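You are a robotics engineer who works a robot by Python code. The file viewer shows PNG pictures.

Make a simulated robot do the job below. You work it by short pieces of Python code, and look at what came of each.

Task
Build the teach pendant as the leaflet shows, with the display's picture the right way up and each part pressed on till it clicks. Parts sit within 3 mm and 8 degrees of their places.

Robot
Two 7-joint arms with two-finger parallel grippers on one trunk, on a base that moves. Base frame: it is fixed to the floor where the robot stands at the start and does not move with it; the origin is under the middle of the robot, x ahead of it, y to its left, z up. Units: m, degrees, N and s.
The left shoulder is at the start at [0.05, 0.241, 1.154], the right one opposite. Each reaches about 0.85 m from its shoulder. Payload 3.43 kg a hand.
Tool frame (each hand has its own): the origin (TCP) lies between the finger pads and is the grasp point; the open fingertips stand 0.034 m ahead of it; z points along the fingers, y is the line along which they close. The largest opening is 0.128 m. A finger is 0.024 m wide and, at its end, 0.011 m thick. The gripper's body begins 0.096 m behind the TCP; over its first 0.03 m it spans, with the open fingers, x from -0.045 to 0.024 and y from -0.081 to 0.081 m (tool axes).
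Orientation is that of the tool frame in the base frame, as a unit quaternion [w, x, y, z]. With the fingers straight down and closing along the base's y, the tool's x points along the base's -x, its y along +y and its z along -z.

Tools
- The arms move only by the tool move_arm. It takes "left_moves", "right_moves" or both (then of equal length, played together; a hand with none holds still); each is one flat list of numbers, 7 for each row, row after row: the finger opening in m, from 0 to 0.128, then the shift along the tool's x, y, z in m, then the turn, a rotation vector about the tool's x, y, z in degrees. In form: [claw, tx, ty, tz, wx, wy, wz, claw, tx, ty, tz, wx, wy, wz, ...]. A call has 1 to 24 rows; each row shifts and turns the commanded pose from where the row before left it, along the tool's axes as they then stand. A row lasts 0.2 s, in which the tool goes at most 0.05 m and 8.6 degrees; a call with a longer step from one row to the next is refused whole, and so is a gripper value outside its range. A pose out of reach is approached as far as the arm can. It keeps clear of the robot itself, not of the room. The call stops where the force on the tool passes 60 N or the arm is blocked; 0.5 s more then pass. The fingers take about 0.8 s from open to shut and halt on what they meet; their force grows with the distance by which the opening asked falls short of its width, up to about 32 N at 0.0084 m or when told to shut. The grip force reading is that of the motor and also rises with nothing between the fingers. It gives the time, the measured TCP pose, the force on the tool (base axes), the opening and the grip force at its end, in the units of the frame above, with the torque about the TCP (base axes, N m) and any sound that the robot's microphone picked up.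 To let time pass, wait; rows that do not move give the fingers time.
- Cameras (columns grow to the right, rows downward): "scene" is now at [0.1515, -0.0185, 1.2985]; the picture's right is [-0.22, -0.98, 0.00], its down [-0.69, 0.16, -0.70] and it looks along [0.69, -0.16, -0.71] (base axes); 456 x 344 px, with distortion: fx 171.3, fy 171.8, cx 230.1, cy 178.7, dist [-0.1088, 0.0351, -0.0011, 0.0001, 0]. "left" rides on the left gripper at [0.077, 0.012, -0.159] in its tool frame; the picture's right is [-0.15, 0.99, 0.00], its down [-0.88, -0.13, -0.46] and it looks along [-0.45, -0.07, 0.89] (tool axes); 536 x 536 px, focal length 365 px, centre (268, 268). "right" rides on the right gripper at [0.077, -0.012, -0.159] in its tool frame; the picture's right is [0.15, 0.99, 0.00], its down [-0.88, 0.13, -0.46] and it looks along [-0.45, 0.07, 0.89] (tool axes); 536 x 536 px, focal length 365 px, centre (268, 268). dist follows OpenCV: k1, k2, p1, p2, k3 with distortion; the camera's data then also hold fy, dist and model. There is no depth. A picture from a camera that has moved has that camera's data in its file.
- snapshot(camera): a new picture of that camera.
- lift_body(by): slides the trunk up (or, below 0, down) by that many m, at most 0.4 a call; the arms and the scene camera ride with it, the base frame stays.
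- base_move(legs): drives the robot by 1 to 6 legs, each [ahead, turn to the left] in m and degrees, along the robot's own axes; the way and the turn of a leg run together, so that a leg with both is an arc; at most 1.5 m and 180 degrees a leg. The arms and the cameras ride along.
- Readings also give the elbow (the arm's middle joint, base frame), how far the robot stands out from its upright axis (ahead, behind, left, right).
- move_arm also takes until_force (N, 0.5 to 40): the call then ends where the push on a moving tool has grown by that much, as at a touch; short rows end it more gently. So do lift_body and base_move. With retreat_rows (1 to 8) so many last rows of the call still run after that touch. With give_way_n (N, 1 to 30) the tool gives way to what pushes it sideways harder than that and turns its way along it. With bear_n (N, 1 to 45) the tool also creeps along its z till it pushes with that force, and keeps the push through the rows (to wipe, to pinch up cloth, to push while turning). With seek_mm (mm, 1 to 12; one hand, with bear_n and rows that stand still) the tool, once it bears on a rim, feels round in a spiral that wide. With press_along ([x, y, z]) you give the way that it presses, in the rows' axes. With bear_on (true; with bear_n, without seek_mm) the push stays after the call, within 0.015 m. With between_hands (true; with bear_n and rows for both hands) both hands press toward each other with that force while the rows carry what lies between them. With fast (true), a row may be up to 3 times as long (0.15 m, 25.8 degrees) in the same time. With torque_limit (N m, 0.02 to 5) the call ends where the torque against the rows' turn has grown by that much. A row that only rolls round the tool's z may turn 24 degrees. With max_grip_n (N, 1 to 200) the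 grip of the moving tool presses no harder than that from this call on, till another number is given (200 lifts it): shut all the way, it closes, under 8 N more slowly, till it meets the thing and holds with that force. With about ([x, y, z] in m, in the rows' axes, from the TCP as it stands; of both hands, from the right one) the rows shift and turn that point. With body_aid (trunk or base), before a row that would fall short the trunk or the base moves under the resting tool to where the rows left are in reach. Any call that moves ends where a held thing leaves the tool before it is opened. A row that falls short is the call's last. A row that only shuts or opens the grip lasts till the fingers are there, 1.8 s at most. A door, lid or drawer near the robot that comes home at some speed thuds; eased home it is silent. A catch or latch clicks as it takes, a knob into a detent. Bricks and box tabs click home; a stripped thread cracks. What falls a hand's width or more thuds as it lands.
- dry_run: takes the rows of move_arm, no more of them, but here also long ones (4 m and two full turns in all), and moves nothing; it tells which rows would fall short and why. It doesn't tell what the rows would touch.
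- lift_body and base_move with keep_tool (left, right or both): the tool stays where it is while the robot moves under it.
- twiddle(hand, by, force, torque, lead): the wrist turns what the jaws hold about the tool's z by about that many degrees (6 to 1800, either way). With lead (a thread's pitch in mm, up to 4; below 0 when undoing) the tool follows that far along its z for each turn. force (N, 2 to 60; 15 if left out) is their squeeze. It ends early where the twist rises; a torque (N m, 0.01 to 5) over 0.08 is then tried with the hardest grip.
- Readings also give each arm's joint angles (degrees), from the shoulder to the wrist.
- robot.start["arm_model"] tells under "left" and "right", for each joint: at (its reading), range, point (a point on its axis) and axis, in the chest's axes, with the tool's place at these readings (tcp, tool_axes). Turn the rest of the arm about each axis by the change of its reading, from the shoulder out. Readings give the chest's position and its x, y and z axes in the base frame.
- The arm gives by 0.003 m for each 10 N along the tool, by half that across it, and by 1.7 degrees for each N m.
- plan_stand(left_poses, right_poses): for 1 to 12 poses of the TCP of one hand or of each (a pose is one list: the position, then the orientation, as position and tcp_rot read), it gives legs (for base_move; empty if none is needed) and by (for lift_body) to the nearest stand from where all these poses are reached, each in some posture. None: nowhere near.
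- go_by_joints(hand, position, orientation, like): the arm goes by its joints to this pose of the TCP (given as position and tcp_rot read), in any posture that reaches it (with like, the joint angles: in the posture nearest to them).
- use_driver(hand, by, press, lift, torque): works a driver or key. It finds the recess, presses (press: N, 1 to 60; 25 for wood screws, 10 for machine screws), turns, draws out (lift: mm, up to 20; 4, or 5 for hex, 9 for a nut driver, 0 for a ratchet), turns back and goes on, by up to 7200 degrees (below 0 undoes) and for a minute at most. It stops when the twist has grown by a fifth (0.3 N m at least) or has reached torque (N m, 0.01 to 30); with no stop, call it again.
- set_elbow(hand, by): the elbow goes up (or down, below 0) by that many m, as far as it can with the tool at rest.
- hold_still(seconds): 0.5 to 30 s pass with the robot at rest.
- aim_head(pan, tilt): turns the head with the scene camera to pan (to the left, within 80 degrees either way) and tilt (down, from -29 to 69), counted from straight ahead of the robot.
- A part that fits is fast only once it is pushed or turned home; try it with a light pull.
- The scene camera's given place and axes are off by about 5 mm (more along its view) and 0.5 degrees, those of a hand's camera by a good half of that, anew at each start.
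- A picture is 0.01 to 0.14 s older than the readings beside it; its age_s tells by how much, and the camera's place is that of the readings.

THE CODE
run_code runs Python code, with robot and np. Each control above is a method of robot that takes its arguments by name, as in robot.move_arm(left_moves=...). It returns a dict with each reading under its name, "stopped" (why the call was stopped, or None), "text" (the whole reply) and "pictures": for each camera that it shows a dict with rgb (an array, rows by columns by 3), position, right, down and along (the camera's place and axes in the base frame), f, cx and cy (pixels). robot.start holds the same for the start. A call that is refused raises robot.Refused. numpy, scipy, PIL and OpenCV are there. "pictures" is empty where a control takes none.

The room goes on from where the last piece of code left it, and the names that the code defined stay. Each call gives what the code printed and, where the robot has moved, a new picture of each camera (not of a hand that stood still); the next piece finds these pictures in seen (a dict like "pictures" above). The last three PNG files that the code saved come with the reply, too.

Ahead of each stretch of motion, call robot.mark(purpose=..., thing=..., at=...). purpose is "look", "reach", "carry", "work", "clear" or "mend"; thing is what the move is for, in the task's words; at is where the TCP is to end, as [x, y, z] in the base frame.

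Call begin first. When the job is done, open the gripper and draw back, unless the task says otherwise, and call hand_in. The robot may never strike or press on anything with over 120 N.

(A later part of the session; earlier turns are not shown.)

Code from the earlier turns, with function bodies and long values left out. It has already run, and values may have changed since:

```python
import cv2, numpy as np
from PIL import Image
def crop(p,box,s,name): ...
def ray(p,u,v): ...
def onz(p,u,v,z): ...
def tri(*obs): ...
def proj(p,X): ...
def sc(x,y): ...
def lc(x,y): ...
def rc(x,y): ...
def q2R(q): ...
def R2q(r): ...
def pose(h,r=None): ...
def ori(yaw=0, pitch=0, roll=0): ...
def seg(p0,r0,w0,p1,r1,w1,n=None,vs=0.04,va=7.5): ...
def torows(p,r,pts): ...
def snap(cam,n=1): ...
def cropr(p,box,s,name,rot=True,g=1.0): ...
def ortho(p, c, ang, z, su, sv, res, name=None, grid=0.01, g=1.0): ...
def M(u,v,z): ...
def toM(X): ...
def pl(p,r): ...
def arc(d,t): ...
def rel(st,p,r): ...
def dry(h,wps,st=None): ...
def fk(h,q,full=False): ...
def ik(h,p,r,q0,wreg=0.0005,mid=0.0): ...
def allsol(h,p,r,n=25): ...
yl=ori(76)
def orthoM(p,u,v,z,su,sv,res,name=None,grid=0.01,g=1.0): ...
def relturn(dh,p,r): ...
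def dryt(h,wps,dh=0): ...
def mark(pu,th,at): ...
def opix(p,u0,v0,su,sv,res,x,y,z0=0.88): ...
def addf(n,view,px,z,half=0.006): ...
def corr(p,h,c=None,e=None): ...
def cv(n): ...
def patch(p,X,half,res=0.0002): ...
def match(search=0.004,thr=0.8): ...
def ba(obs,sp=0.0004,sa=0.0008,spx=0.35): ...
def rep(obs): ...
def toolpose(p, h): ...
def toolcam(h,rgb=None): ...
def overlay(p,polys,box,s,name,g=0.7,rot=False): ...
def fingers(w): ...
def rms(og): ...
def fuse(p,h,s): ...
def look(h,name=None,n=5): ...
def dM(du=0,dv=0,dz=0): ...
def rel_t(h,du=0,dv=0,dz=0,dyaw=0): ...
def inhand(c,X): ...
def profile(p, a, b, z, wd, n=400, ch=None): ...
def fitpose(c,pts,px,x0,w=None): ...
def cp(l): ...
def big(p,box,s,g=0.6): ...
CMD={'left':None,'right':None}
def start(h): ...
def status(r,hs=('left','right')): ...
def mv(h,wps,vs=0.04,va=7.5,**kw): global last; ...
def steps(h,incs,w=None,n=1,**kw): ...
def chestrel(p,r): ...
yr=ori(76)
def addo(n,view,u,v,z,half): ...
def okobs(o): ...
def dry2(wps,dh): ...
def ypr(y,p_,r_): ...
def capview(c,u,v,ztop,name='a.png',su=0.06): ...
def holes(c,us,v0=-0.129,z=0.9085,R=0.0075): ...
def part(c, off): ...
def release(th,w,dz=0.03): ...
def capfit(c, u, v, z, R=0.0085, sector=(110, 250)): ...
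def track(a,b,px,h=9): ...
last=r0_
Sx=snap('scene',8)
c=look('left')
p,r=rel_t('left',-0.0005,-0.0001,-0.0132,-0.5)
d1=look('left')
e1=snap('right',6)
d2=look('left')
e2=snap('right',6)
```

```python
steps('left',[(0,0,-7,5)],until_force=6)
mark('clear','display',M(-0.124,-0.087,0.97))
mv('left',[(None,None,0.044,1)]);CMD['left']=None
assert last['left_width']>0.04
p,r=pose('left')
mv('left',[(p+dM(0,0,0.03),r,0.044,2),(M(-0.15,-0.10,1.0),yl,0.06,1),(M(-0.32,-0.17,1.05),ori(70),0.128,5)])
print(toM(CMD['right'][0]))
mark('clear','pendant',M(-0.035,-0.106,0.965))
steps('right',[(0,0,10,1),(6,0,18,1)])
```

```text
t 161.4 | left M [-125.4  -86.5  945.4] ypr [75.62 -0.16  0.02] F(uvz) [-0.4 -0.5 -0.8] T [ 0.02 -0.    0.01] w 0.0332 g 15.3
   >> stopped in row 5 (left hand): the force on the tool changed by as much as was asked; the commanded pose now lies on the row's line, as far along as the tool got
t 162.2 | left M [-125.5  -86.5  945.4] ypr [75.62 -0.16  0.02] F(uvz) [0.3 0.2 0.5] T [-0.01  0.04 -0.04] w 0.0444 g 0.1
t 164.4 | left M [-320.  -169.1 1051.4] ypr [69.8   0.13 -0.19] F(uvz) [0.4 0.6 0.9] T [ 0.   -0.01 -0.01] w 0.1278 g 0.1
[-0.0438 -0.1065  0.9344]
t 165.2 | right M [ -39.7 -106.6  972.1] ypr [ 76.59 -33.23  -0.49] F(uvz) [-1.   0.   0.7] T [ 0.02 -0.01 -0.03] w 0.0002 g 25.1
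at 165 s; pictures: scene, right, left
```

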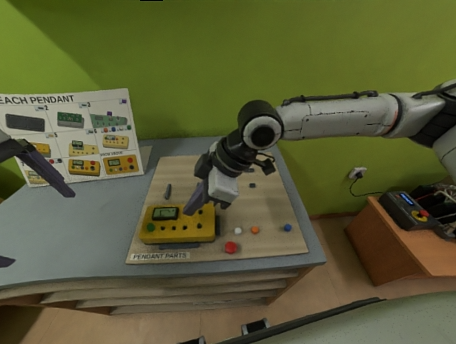

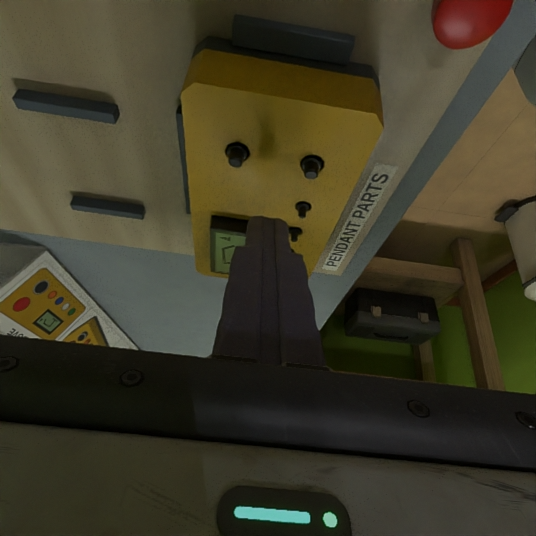

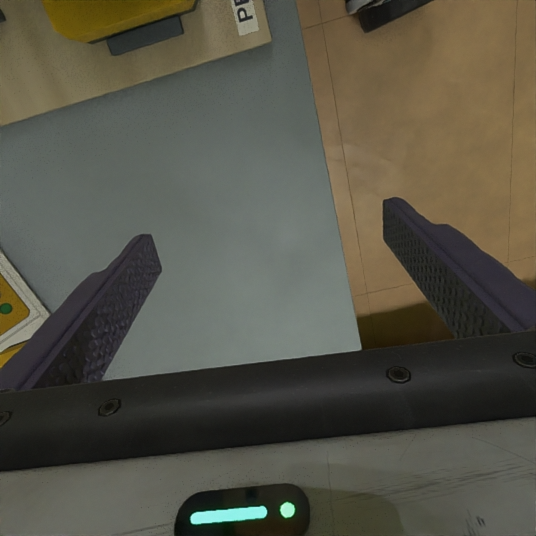

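```python
import inspect
c=look('right');Image.fromarray(c['rgb'].astype(np.uint8)).resize((1072,1072),Image.LANCZOS).save('a.png')
s=robot.snapshot(camera='scene');Image.fromarray(s['pictures']['scene']['rgb']).resize((1368,1032),Image.LANCZOS).save('b.png')
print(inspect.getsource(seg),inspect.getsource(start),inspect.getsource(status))
print(yr.as_quat(), last['right_position'], last['right_width'])
```

```text
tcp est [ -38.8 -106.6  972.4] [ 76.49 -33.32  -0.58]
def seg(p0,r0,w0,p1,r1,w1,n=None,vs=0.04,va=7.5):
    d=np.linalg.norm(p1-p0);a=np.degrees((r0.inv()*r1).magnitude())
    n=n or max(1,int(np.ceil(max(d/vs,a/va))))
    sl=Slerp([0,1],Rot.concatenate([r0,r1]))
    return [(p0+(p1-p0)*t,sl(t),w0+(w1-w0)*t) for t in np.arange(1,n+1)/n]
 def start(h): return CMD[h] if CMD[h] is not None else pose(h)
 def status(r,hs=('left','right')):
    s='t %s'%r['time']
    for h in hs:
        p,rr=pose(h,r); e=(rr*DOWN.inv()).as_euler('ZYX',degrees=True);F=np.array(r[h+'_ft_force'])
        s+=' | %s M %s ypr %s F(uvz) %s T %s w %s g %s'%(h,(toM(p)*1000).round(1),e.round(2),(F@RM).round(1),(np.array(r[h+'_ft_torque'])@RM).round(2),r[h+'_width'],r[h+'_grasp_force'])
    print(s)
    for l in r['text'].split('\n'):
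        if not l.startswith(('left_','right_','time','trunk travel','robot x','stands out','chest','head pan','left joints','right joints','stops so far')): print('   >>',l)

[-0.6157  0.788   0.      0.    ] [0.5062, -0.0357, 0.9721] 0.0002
at 165 s; pictures: a.png, b.png
```

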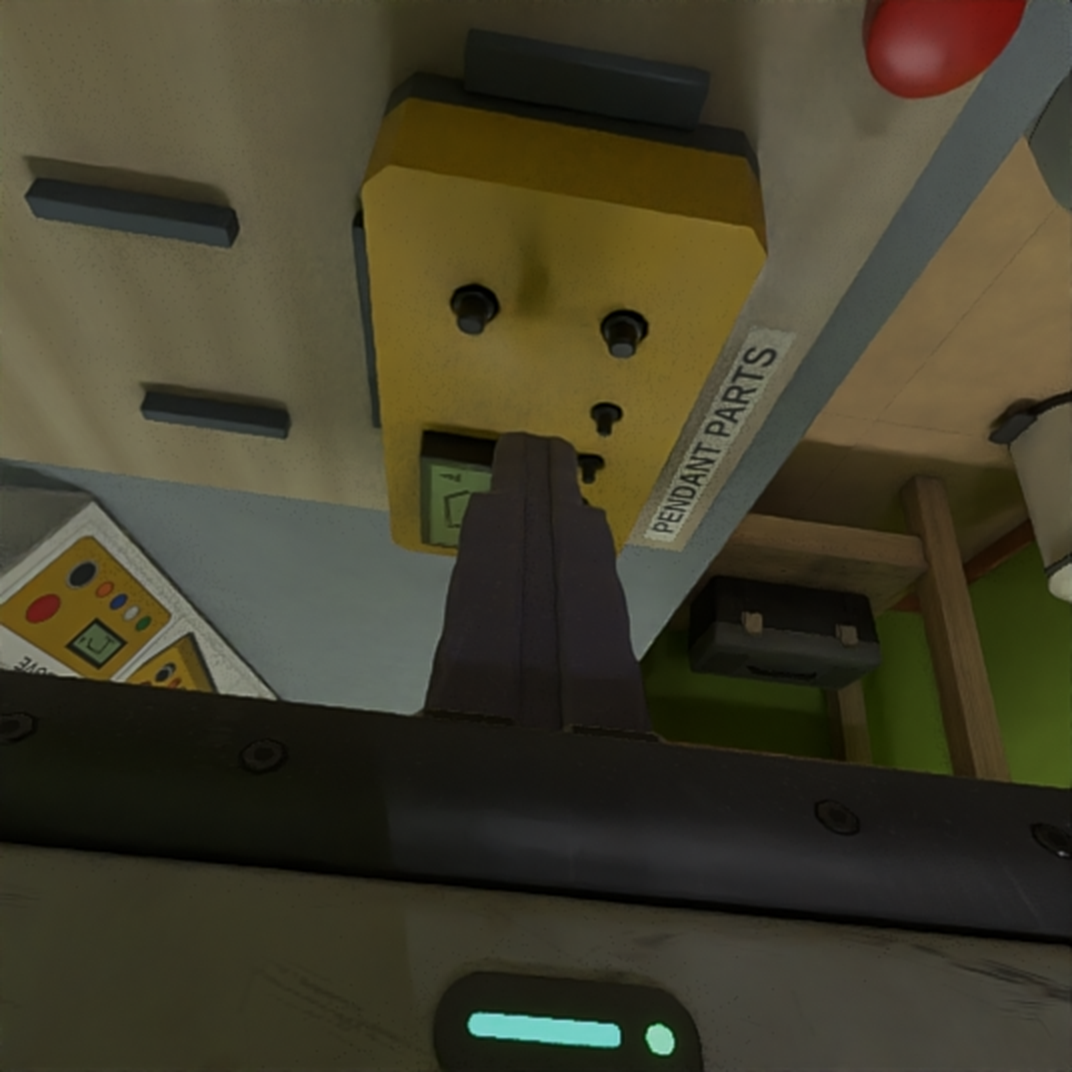

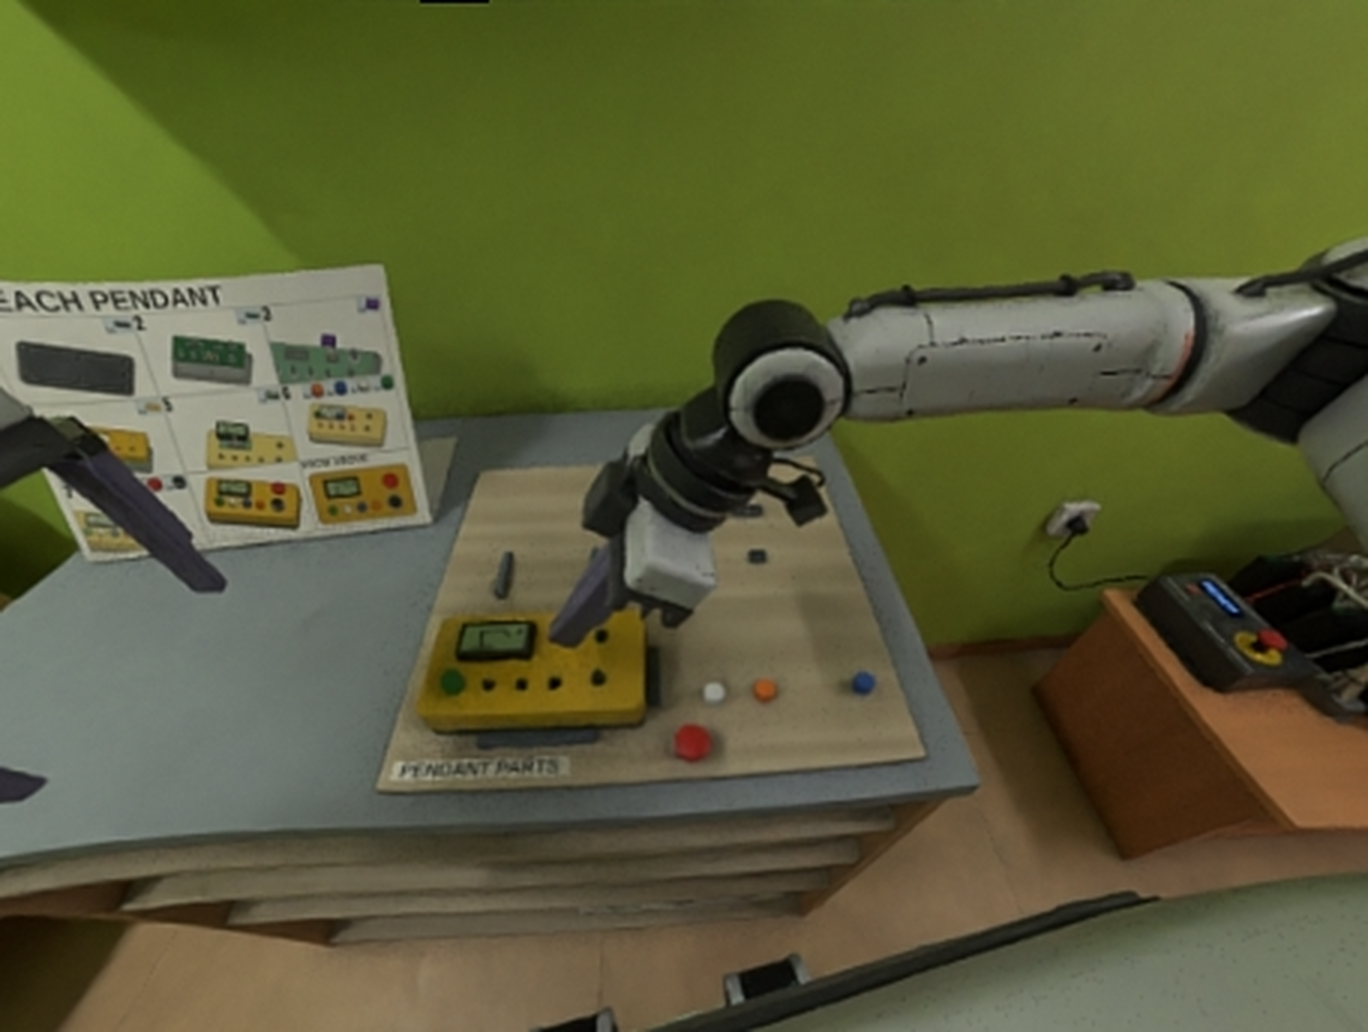

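```python
mark('reach','white key cap',M(0.0684,-0.1305,0.906))
mv('right',[(M(0.050,-0.127,0.966),yr,0.026,5),(M(0.0664,-0.130,0.948),yr,0.026,1),(M(0.0684,-0.1305,0.928),yr,0.026,2)])
c=look('right')
cen,rms=capfit(c,0.068,-0.1297,0.881,0.0085,(110,250));print(cen*1000,rms)
orthoM(c,0.068,-0.135,0.881,0.05,0.06,0.00012,'a.png',0.005,0.8)
```

```text
t 167.2 | right M [  70.3 -129.3  928.8] ypr [75.78 -0.12  0.34] F(uvz) [0.6 0.8 0. ] T [-0.01 -0.01 -0.02] w 0.0259 g 0.0
tcp est [  69.2 -129.1  928.5] [75.75 -0.16  0.22]
[  66.7372 -129.376 ] 0.1616952185873683
at 167 s; pictures: scene, right, a.png
```

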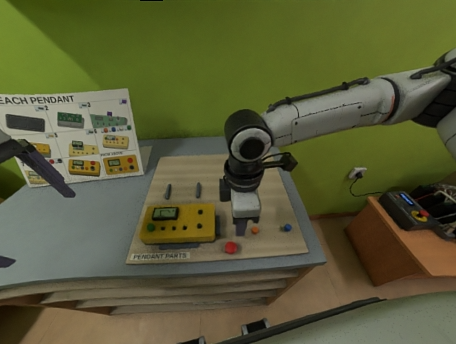

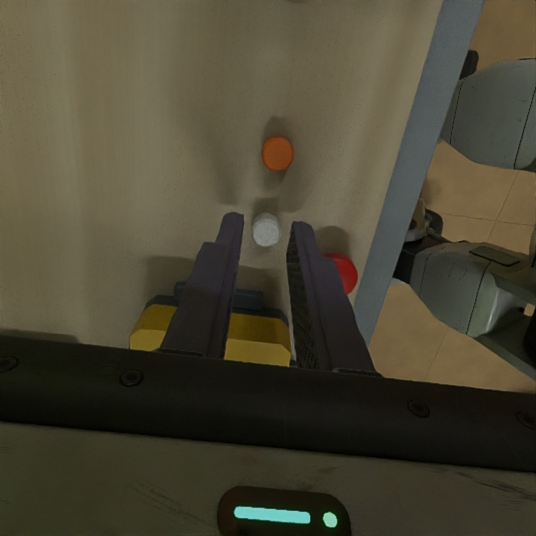

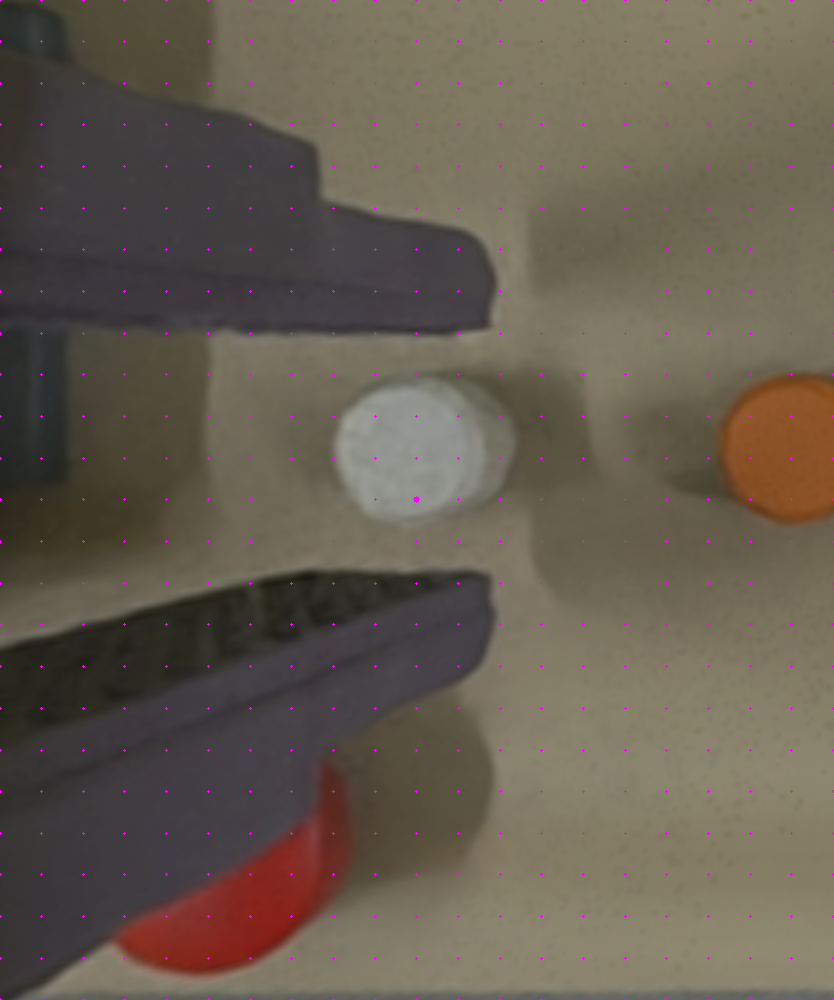

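```python
steps('right',[(-1.6,-0.8,-12,1),(0,0,-10.5,2)],until_force=4)
if last['stopped'] is None:
    mv('right',[(None,None,0.006,1)])
c=look('right')
cen,rms=capfit(c,0.067,-0.1297,0.881,0.0085,(125,235));print(cen*1000,rms,(cen-toM(c['tcp'])[:2])*1000)
orthoM(c,0.068,-0.13,0.881,0.03,0.03,0.0001,'a.png',0.005,0.8)
```

```text
t 168.5 | right M [  67.1 -129.7  905.7] ypr [75.62 -0.21  0.27] F(uvz) [ 0.2  0.5 -0.8] T [ 0.03 -0.01  0.03] w 0.0259 g 0.0
t 169.3 | right M [  67.1 -129.8  905.7] ypr [75.78 -0.12  0.34] F(uvz) [ 0.  -0.2  0.1] T [ 0.02  0.04 -0.02] w 0.0171 g 32.2
tcp est [  66.6 -130.3  905.4] [75.63 -0.04  0.26]
[  66.3116 -130.1841] 0.2990253353005844 [-0.241   0.1218]
at 169 s; pictures: scene, right, a.png
```

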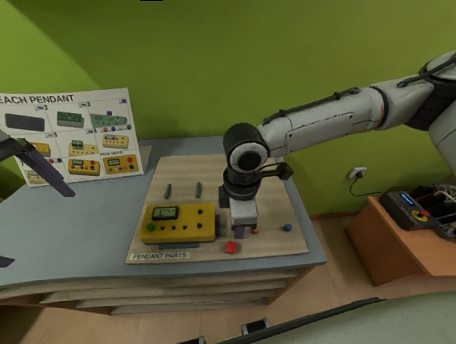

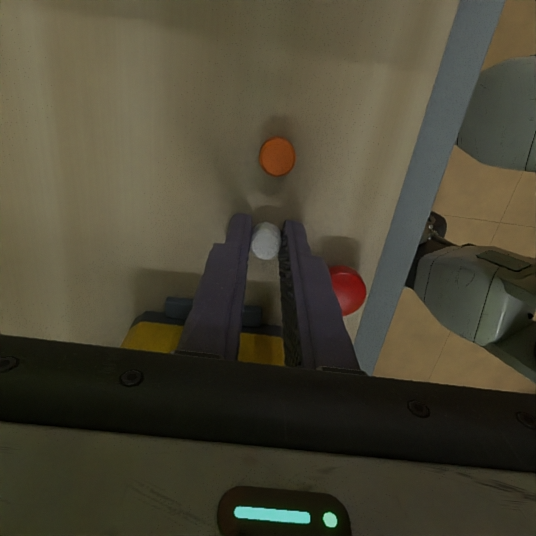

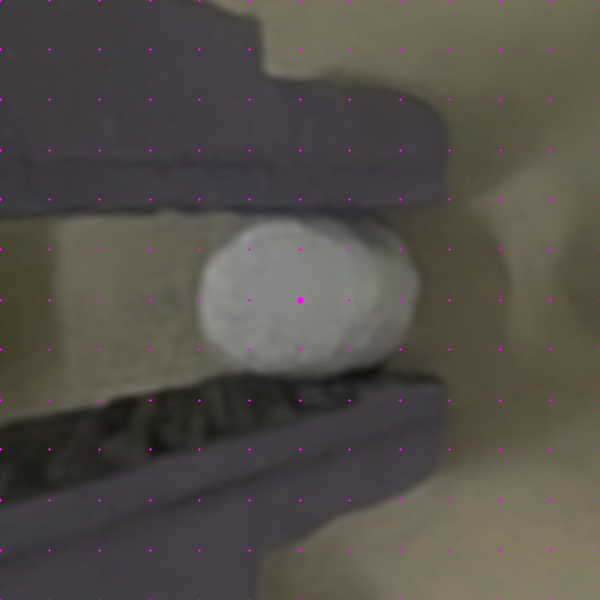

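```python
mark('carry','white key cap',M(-0.1231,-0.1292,0.945))
p,r=pose('right')
mv('right',[(p+dM(0,0,0.03),yr,None,1),(M(0.052,-0.1297,0.966),yr,None,1),(M(0.02,-0.1295,0.976),yr,None,1),(M(-0.100,-0.1293,0.976),yr,None,3),(M(-0.118,-0.1293,0.970),yr,None,1),(M(-0.1222,-0.1293,0.958),yr,None,2)])
def check(us,u0):
    c=look('right');t=toM(c['tcp'])
    cen,rms=capfit(c,t[0]-0.0003,t[1]+0.0003,c['tcp'][2]-0.0246,0.0083,(125,235));print('cap',(cen*1000).round(2),round(rms,2),'rel tcp',((cen-t[:2])*1000).round(2))
    if len(us): print(holes(c,us).round(2))
    capview(c,u0,-0.129,c['tcp'][2]-0.0246)
    return c
c=check([-0.0953,-0.0673],-0.1231)
```

```text
t 171.5 | right M [-122.1 -129.3  955.6] ypr [76.28 -0.02 -0.16] F(uvz) [-0.2  0.6 -0.5] T [0.01 0.01 0.01] w 0.0171 g 32.0
tcp est [-122.3 -129.8  956.6] [76.18 -0.04 -0.21]
cap [-123.29 -128.81] 0.26 rel tcp [-0.98  0.95]
[[ -95.9  -127.93   10.74]
 [ -68.02 -127.96   10.66]]
at 172 s; pictures: scene, right, a.png
```

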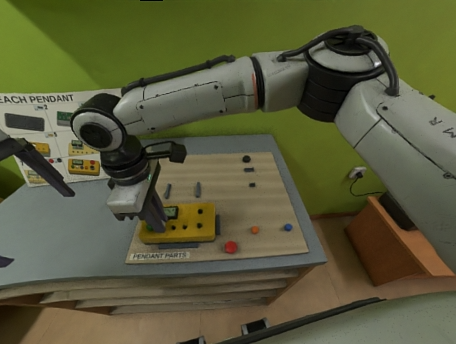

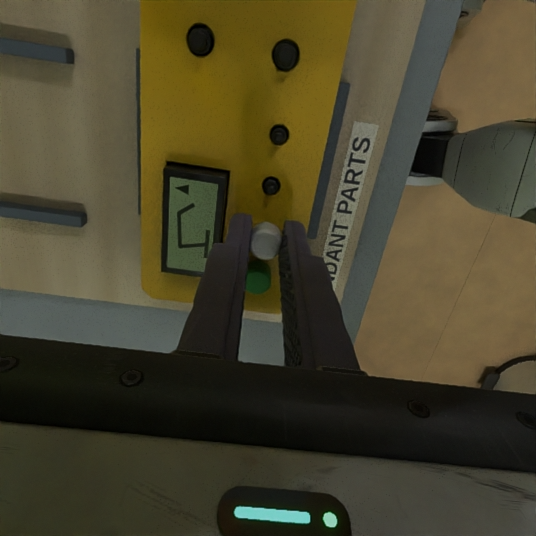

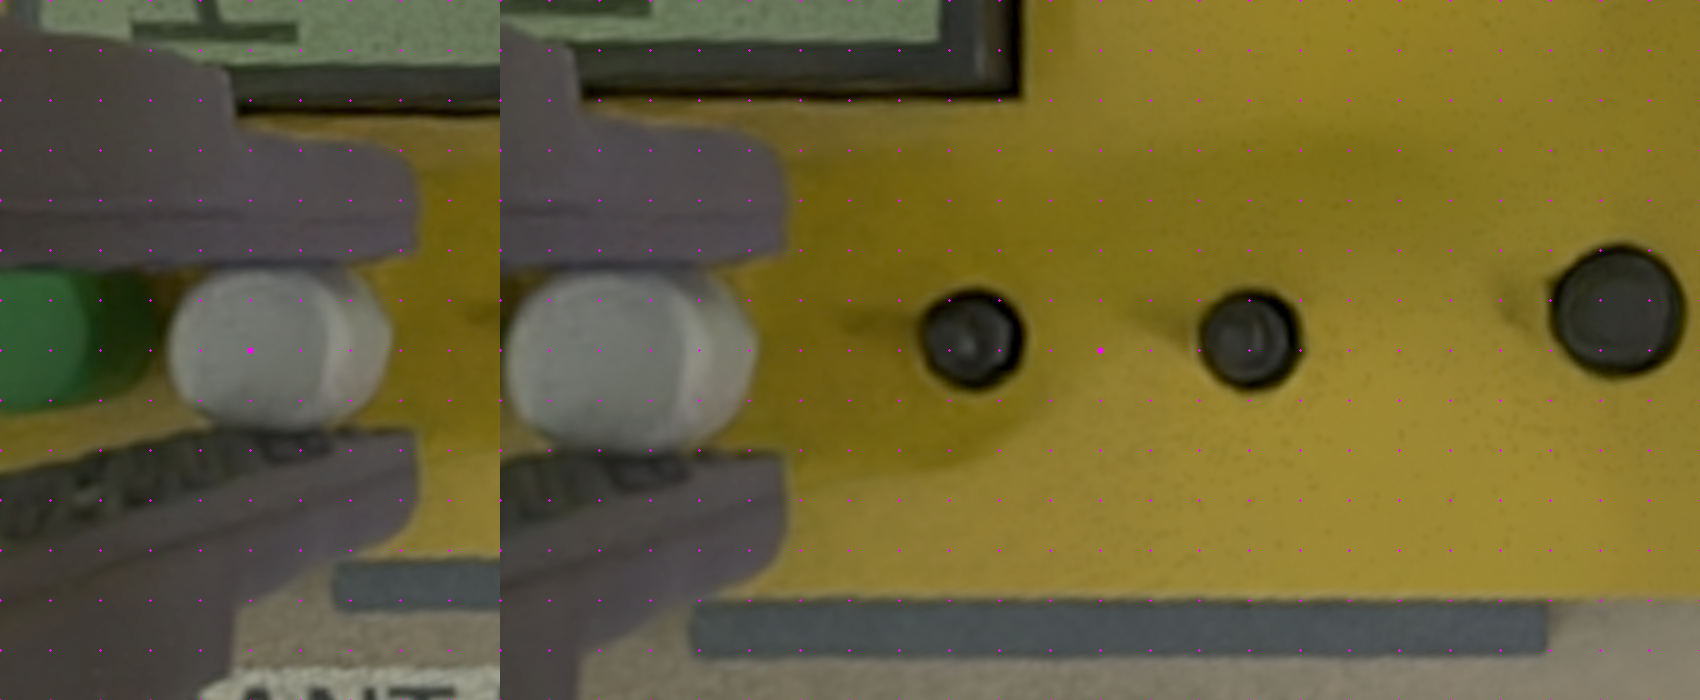

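```python
mark('work','white key cap',M(-0.123,-0.1287,0.945))
steps('right',[(-0.8,0.6,-1.5,1),(0,0,-11,6)],until_force=10)
c=check([-0.0953,-0.0673],-0.1231)
```

```text
t 173.2 | right M [-123.4 -129.8  950.1] ypr [76.19 -0.52 -0.26] F(uvz) [-1.1  0.1  8.9] T [0.   0.04 0.05] w 0.0171 g 31.9
tcp est [-123.8 -129.3  949.2] [76.15 -0.44 -0.35]
cap [-124.92 -128.21] 0.31 rel tcp [-1.11  1.06]
[[ -96.29 -127.99   11.08]
 [ -68.11 -127.97   10.58]]
at 173 s; pictures: scene, right, a.png
```

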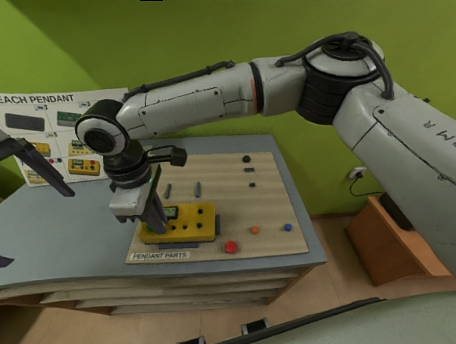

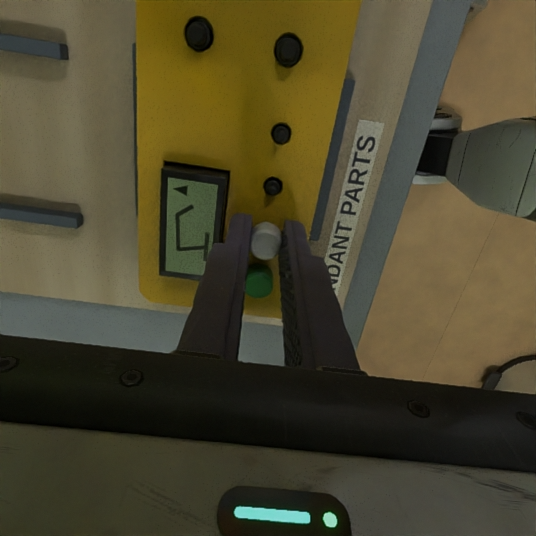

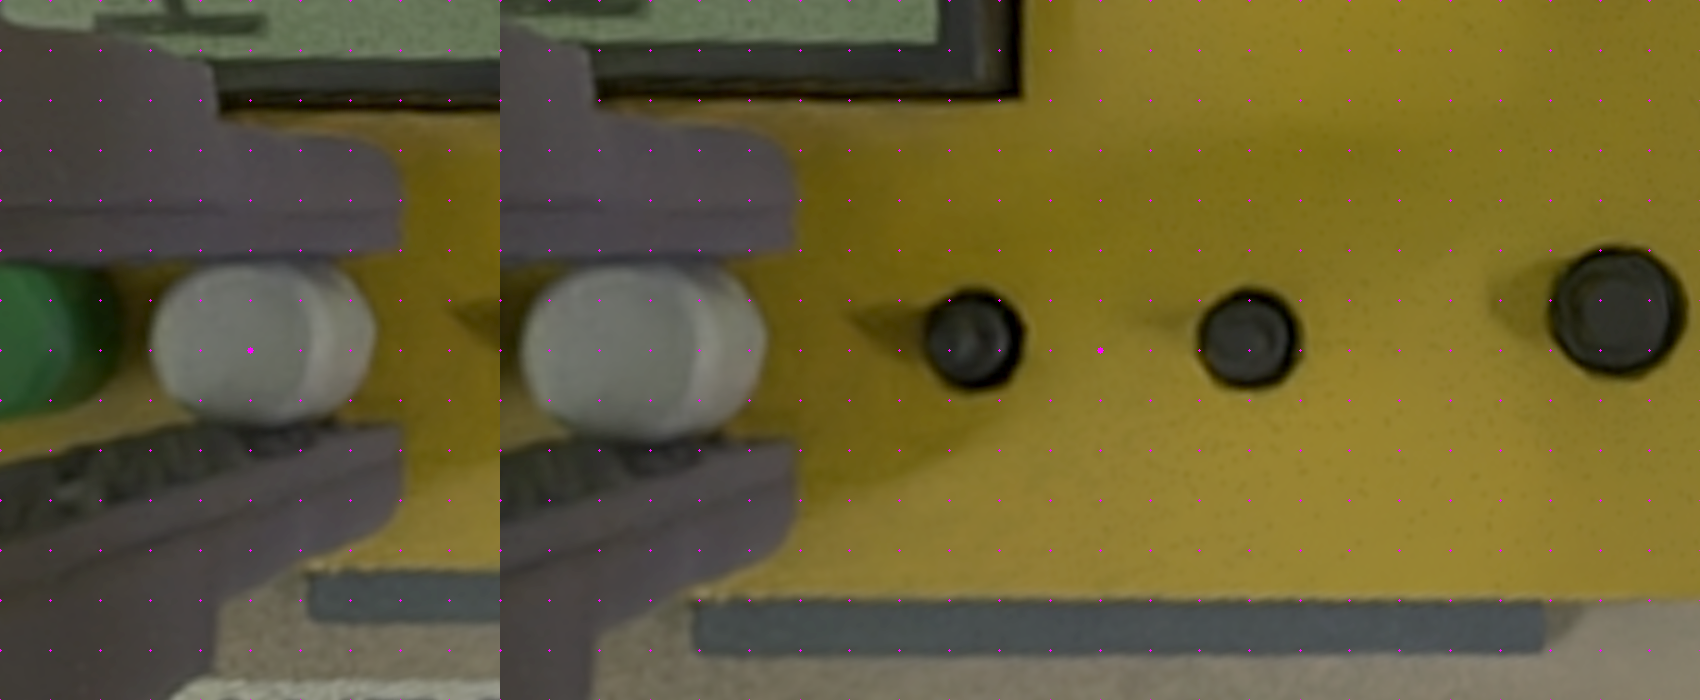

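```python
print(CMD['right'] and toM(CMD['right'][0])*1000)
steps('right',[(0,0,-3,4)],until_force=9)
```

```text
[-122.853  -128.6671  943.1   ]
t 174.2 | right M [-122.7 -129.9  946. ] ypr [76.19 -0.2  -0.3 ] F(uvz) [-1.1  0.1  8.3] T [-0.    0.05  0.01] w 0.0171 g 31.8
at 174 s; pictures: scene, right
```

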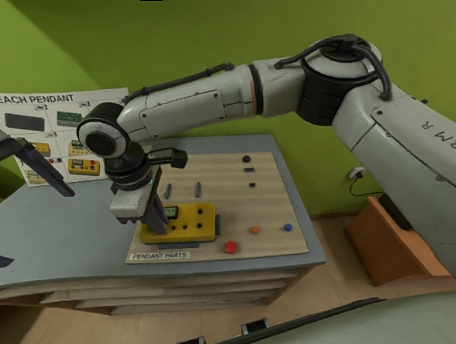

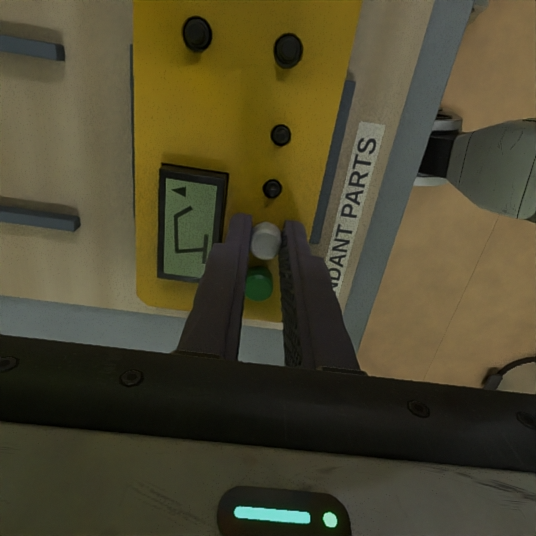

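```python
c=check([-0.0953,-0.0673],-0.1231)
print(last['text'])
```

```text
tcp est [-123.8 -129.8  945.4] [76.21 -0.26 -0.41]
cap [-124.77 -128.82] 0.25 rel tcp [-0.99  0.94]
[[ -96.25 -128.17   10.69]
 [ -68.42 -128.15   10.54]]
time: 174.2
left_position: [0.5133, 0.2513, 1.0512]
left_tcp_rot: [0.001, -0.572, 0.82, -0.001]
left_ft_force: [0.1, 0.7, -0.7]
left_ft_torque: [0.04, 0.0, -0.03]
left_width: 0.1278
left_grasp_force: 0.1
left_joint angles: [98.9, 64.1, -74.8, 115.2, -76.0, 109.0, -51.3]
left_elbow: [0.3522, 0.4791, 1.1844]
right_position: [0.5036, 0.0505, 0.946]
right_tcp_rot: [0.003, -0.617, 0.787, -0.001]
right_ft_force: [0.4, 1.0, 8.3]
right_ft_torque: [0.05, -0.01, 0.01]
right_width: 0.0171
right_grasp_force: 31.8
right_joint angles: [105.7, -3.9, -101.8, 85.2, 106.7, -78.7, 4.9]
right_elbow: [0.437, -0.2374, 1.2312]
right joints allow a turn about the tool's z of: [180.0, -170.0]
trunk travel left (down, up): [-0.325, 0.076]
robot x, y, heading: [0.108, -0.0086, -4.8]
stands out: [0.463, 0.28, 0.578, 0.295]
chest position: [0.108, -0.0089, 1.1542]
chest axes: [[0.9965, -0.0838, 0.0003], [0.0838, 0.9965, 0.0], [-0.0003, 0.0001, 1.0]]
head pan, tilt: [-12.8, 45.3]
stops so far: 2, the hardest at 61 N
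at 174 s; pictures: a.png
```

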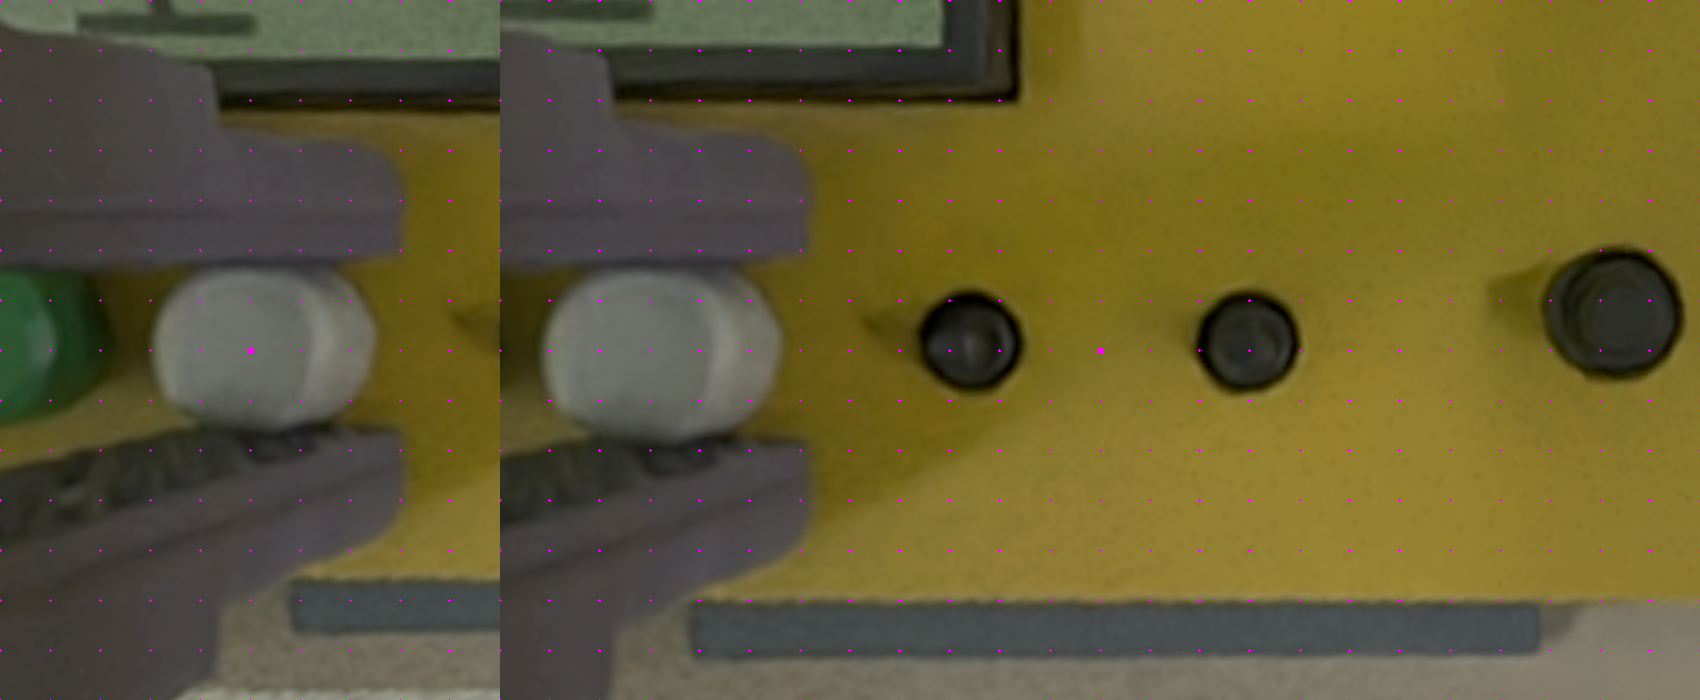

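```python
steps('right',[(0,0.2,-3,4)],until_force=9)
```

```text
t 175.2 | right M [-123.9 -128.2  944.8] ypr [76.03 -0.38 -0.44] F(uvz) [-0.1  2.5 14.9] T [ 0.01 -0.01 -0.03] w 0.0171 g 32.1
   >> heard: snap
at 175 s; pictures: scene
```

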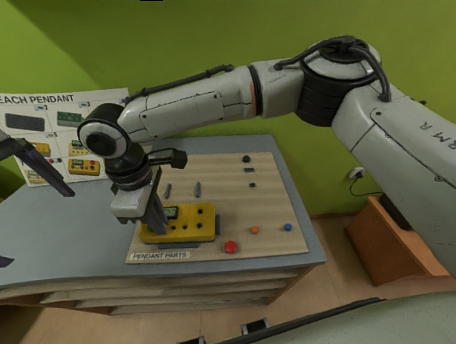

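```python
print(toM(CMD['right'][0])*1000)
mark('clear','white key cap',M(-0.123,-0.129,0.968))
steps('right',[(0,0,5.5,2)])
print(CMD['right'] and toM(CMD['right'][0])*1000)
```

```text
[-122.853  -128.4671  937.1   ]
t 175.8 | right M [-123.9 -128.2  944.8] ypr [76.19 -0.36 -0.28] F(uvz) [-1.9  0.   3.2] T [-0.05  0.03  0.  ] w 0.0171 g 31.6
None
at 176 s; pictures: scene
```

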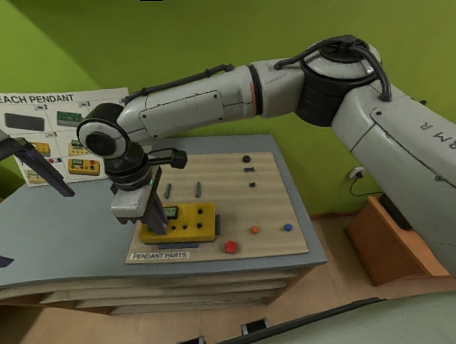

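```python
mv('right',[(None,None,0.021,1)]);CMD['right']=None
if last['right_width']>0.0195 and np.linalg.norm(last['right_ft_force'])<4:
    steps('right',[(0,-0.3,8,1),(0,0,16,1)])
c=look('right');capview(c,-0.1231,-0.129,0.9205)
print(holes(c,[-0.0953,-0.0673]).round(2))
```

```text
t 176.6 | right M [-123.2 -130.3  942.4] ypr [76.19 -0.27 -0.21] F(uvz) [0.  0.8 0.9] T [ 0.02  0.01 -0.01] w 0.021 g 0.1
t 177.5 | right M [-123.2 -130.9  967.8] ypr [76.19 -0.27 -0.21] F(uvz) [-0.3  0.1 -0.4] T [0.01 0.   0.01] w 0.021 g 0.1
tcp est [-122.6 -130.4  969.2] [76.17 -0.27 -0.25]
[[ -95.54 -128.41   10.71]
 [ -67.49 -128.27   10.71]]
at 177 s; pictures: scene, right, a.png
```

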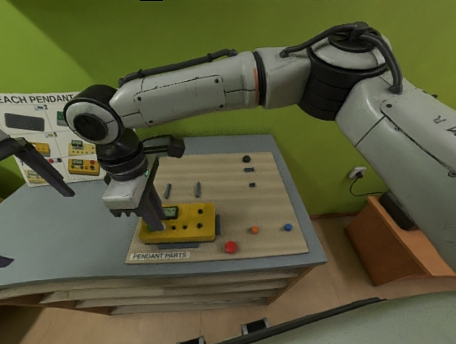

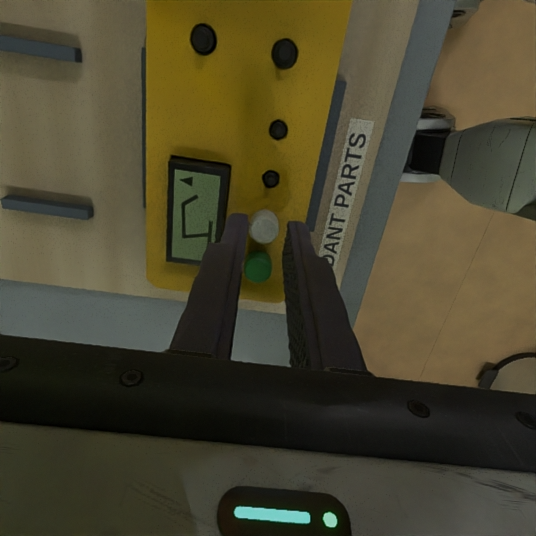

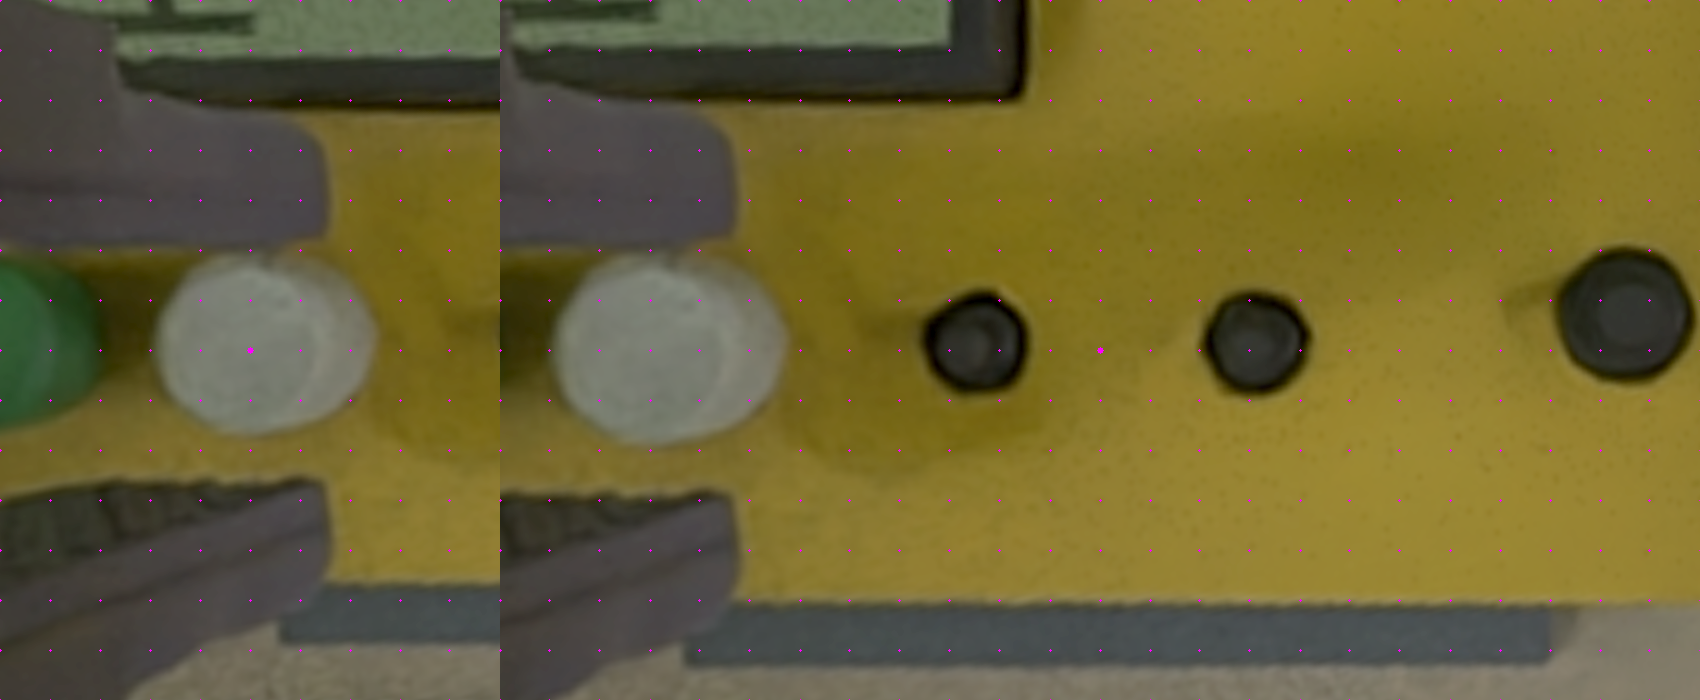

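```python
mark('reach','blue key cap',M(0.207,-0.1305,0.906))
mv('right',[(M(-0.100,-0.1305,0.974),yr,0.021,1),(M(0.06,-0.1305,0.972),yr,0.026,4),(M(0.180,-0.1305,0.956),yr,0.026,3),(M(0.201,-0.1305,0.943),yr,0.026,1),(M(0.2062,-0.1305,0.928),yr,0.026,2)])
c=look('right')
cen,rms=capfit(c,0.207,-0.13,0.881,0.0085,(110,250));print(cen*1000,rms)
orthoM(c,0.207,-0.13,0.881,0.04,0.04,0.0001,'a.png',0.005,0.8)
```

```text
t 180.1 | right M [ 206.  -130.8  930.2] ypr [75.78  0.48 -0.06] F(uvz) [-0.2 -0.1  0.4] T [ 0.01 -0.01  0.01] w 0.0261 g 0.2
tcp est [ 205.8 -130.9  930. ] [75.7   0.43 -0.09]
[ 205.271  -129.2227] 0.09502818295448262
at 180 s; pictures: scene, right, a.png
```

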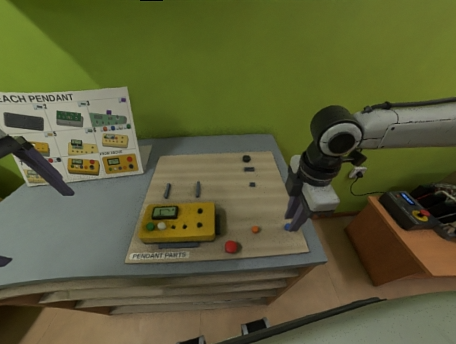

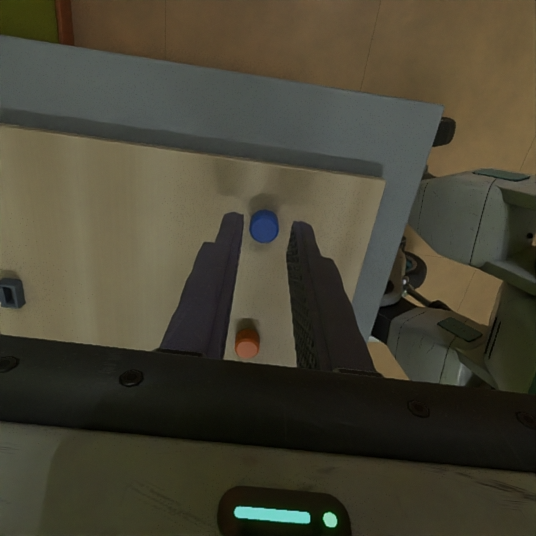

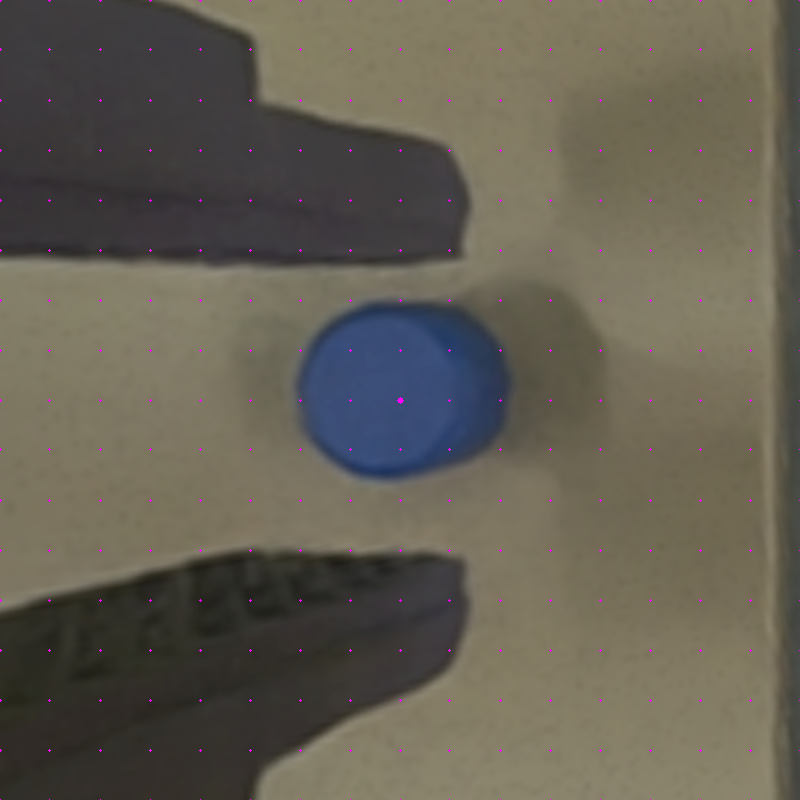

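```python
steps('right',[(0,0.7,-13,1),(0,0,-10.5,2)],until_force=4)
if last['stopped'] is None:
    mv('right',[(None,None,0.006,1)])
c=look('right')
cen,rms=capfit(c,0.2055,-0.1295,0.881,0.0085,(125,235));print(cen*1000,rms,(cen-toM(c['tcp'])[:2])*1000)
orthoM(c,0.2055,-0.13,0.881,0.03,0.03,0.0001,'a.png',0.005,0.8)
```

```text
t 181.4 | right M [ 206.2 -128.4  906.2] ypr [75.78  0.57  0.01] F(uvz) [0.  0.  0.4] T [ 0.01  0.02 -0.01] w 0.0261 g 0.0
t 182.2 | right M [ 206.2 -128.4  906.1] ypr [75.78  0.57  0.01] F(uvz) [ 0.3 -0.3 -0.1] T [-0.02  0.01 -0.01] w 0.0168 g 32.0
tcp est [ 206.1 -128.8  905.7] [75.71  0.47 -0.04]
[ 205.2039 -128.1029] 0.09815814718522071 [-0.8549  0.7216]
at 182 s; pictures: scene, right, a.png
```

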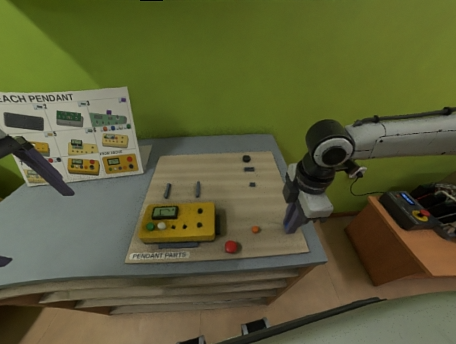

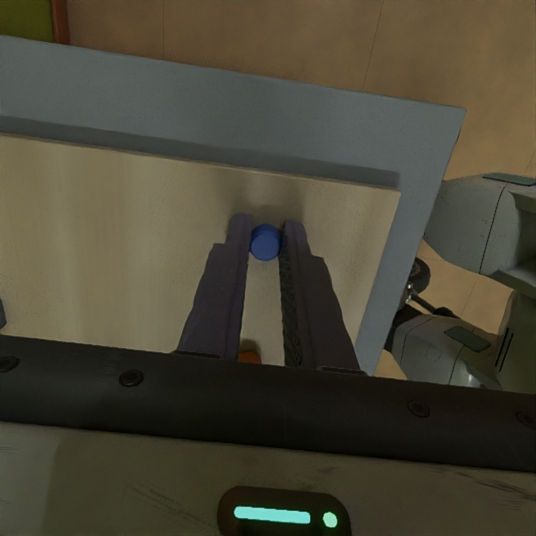

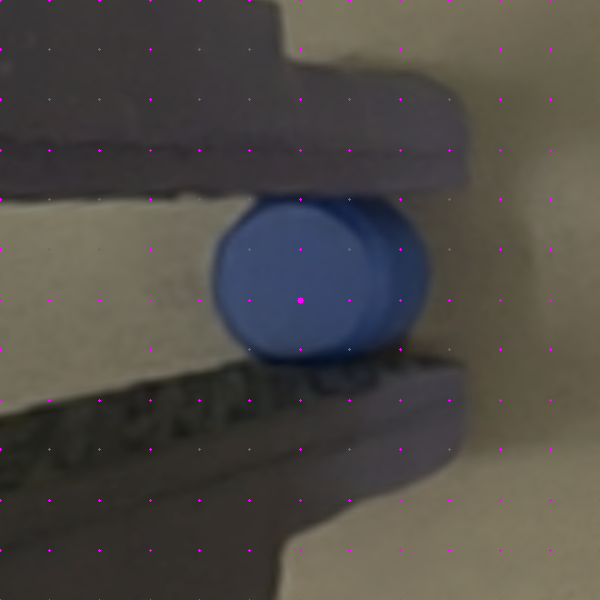

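```python
mark('carry','blue key cap',M(-0.0953,-0.1292,0.945))
p,r=pose('right')
mv('right',[(p+dM(0,0,0.025),yr,None,1),(M(0.185,-0.129,0.955),yr,None,1),(M(0.045,-0.129,0.976),yr,None,4),(M(-0.072,-0.129,0.976),yr,None,3),(M(-0.091,-0.129,0.970),yr,None,1),(M(-0.0952,-0.129,0.958),yr,None,2)])
c=check([-0.0673],-0.0953);print(holes(c,[-0.0295],-0.1256))
```

```text
t 184.9 | right M [ -95.8 -129.2  959.2] ypr [76.1  -0.25 -0.05] F(uvz) [-0.2 -0.  -0.9] T [-0.03  0.    0.01] w 0.0168 g 32.5
tcp est [ -95.6 -129.4  960.1] [76.14 -0.18 -0.17]
cap [ -97.15 -128.47] 0.12 rel tcp [-1.57  0.93]
[[ -67.09 -128.21   10.65]]
[[ -30.305  -125.2243   13.6809]]
at 185 s; pictures: scene, right, a.png
```

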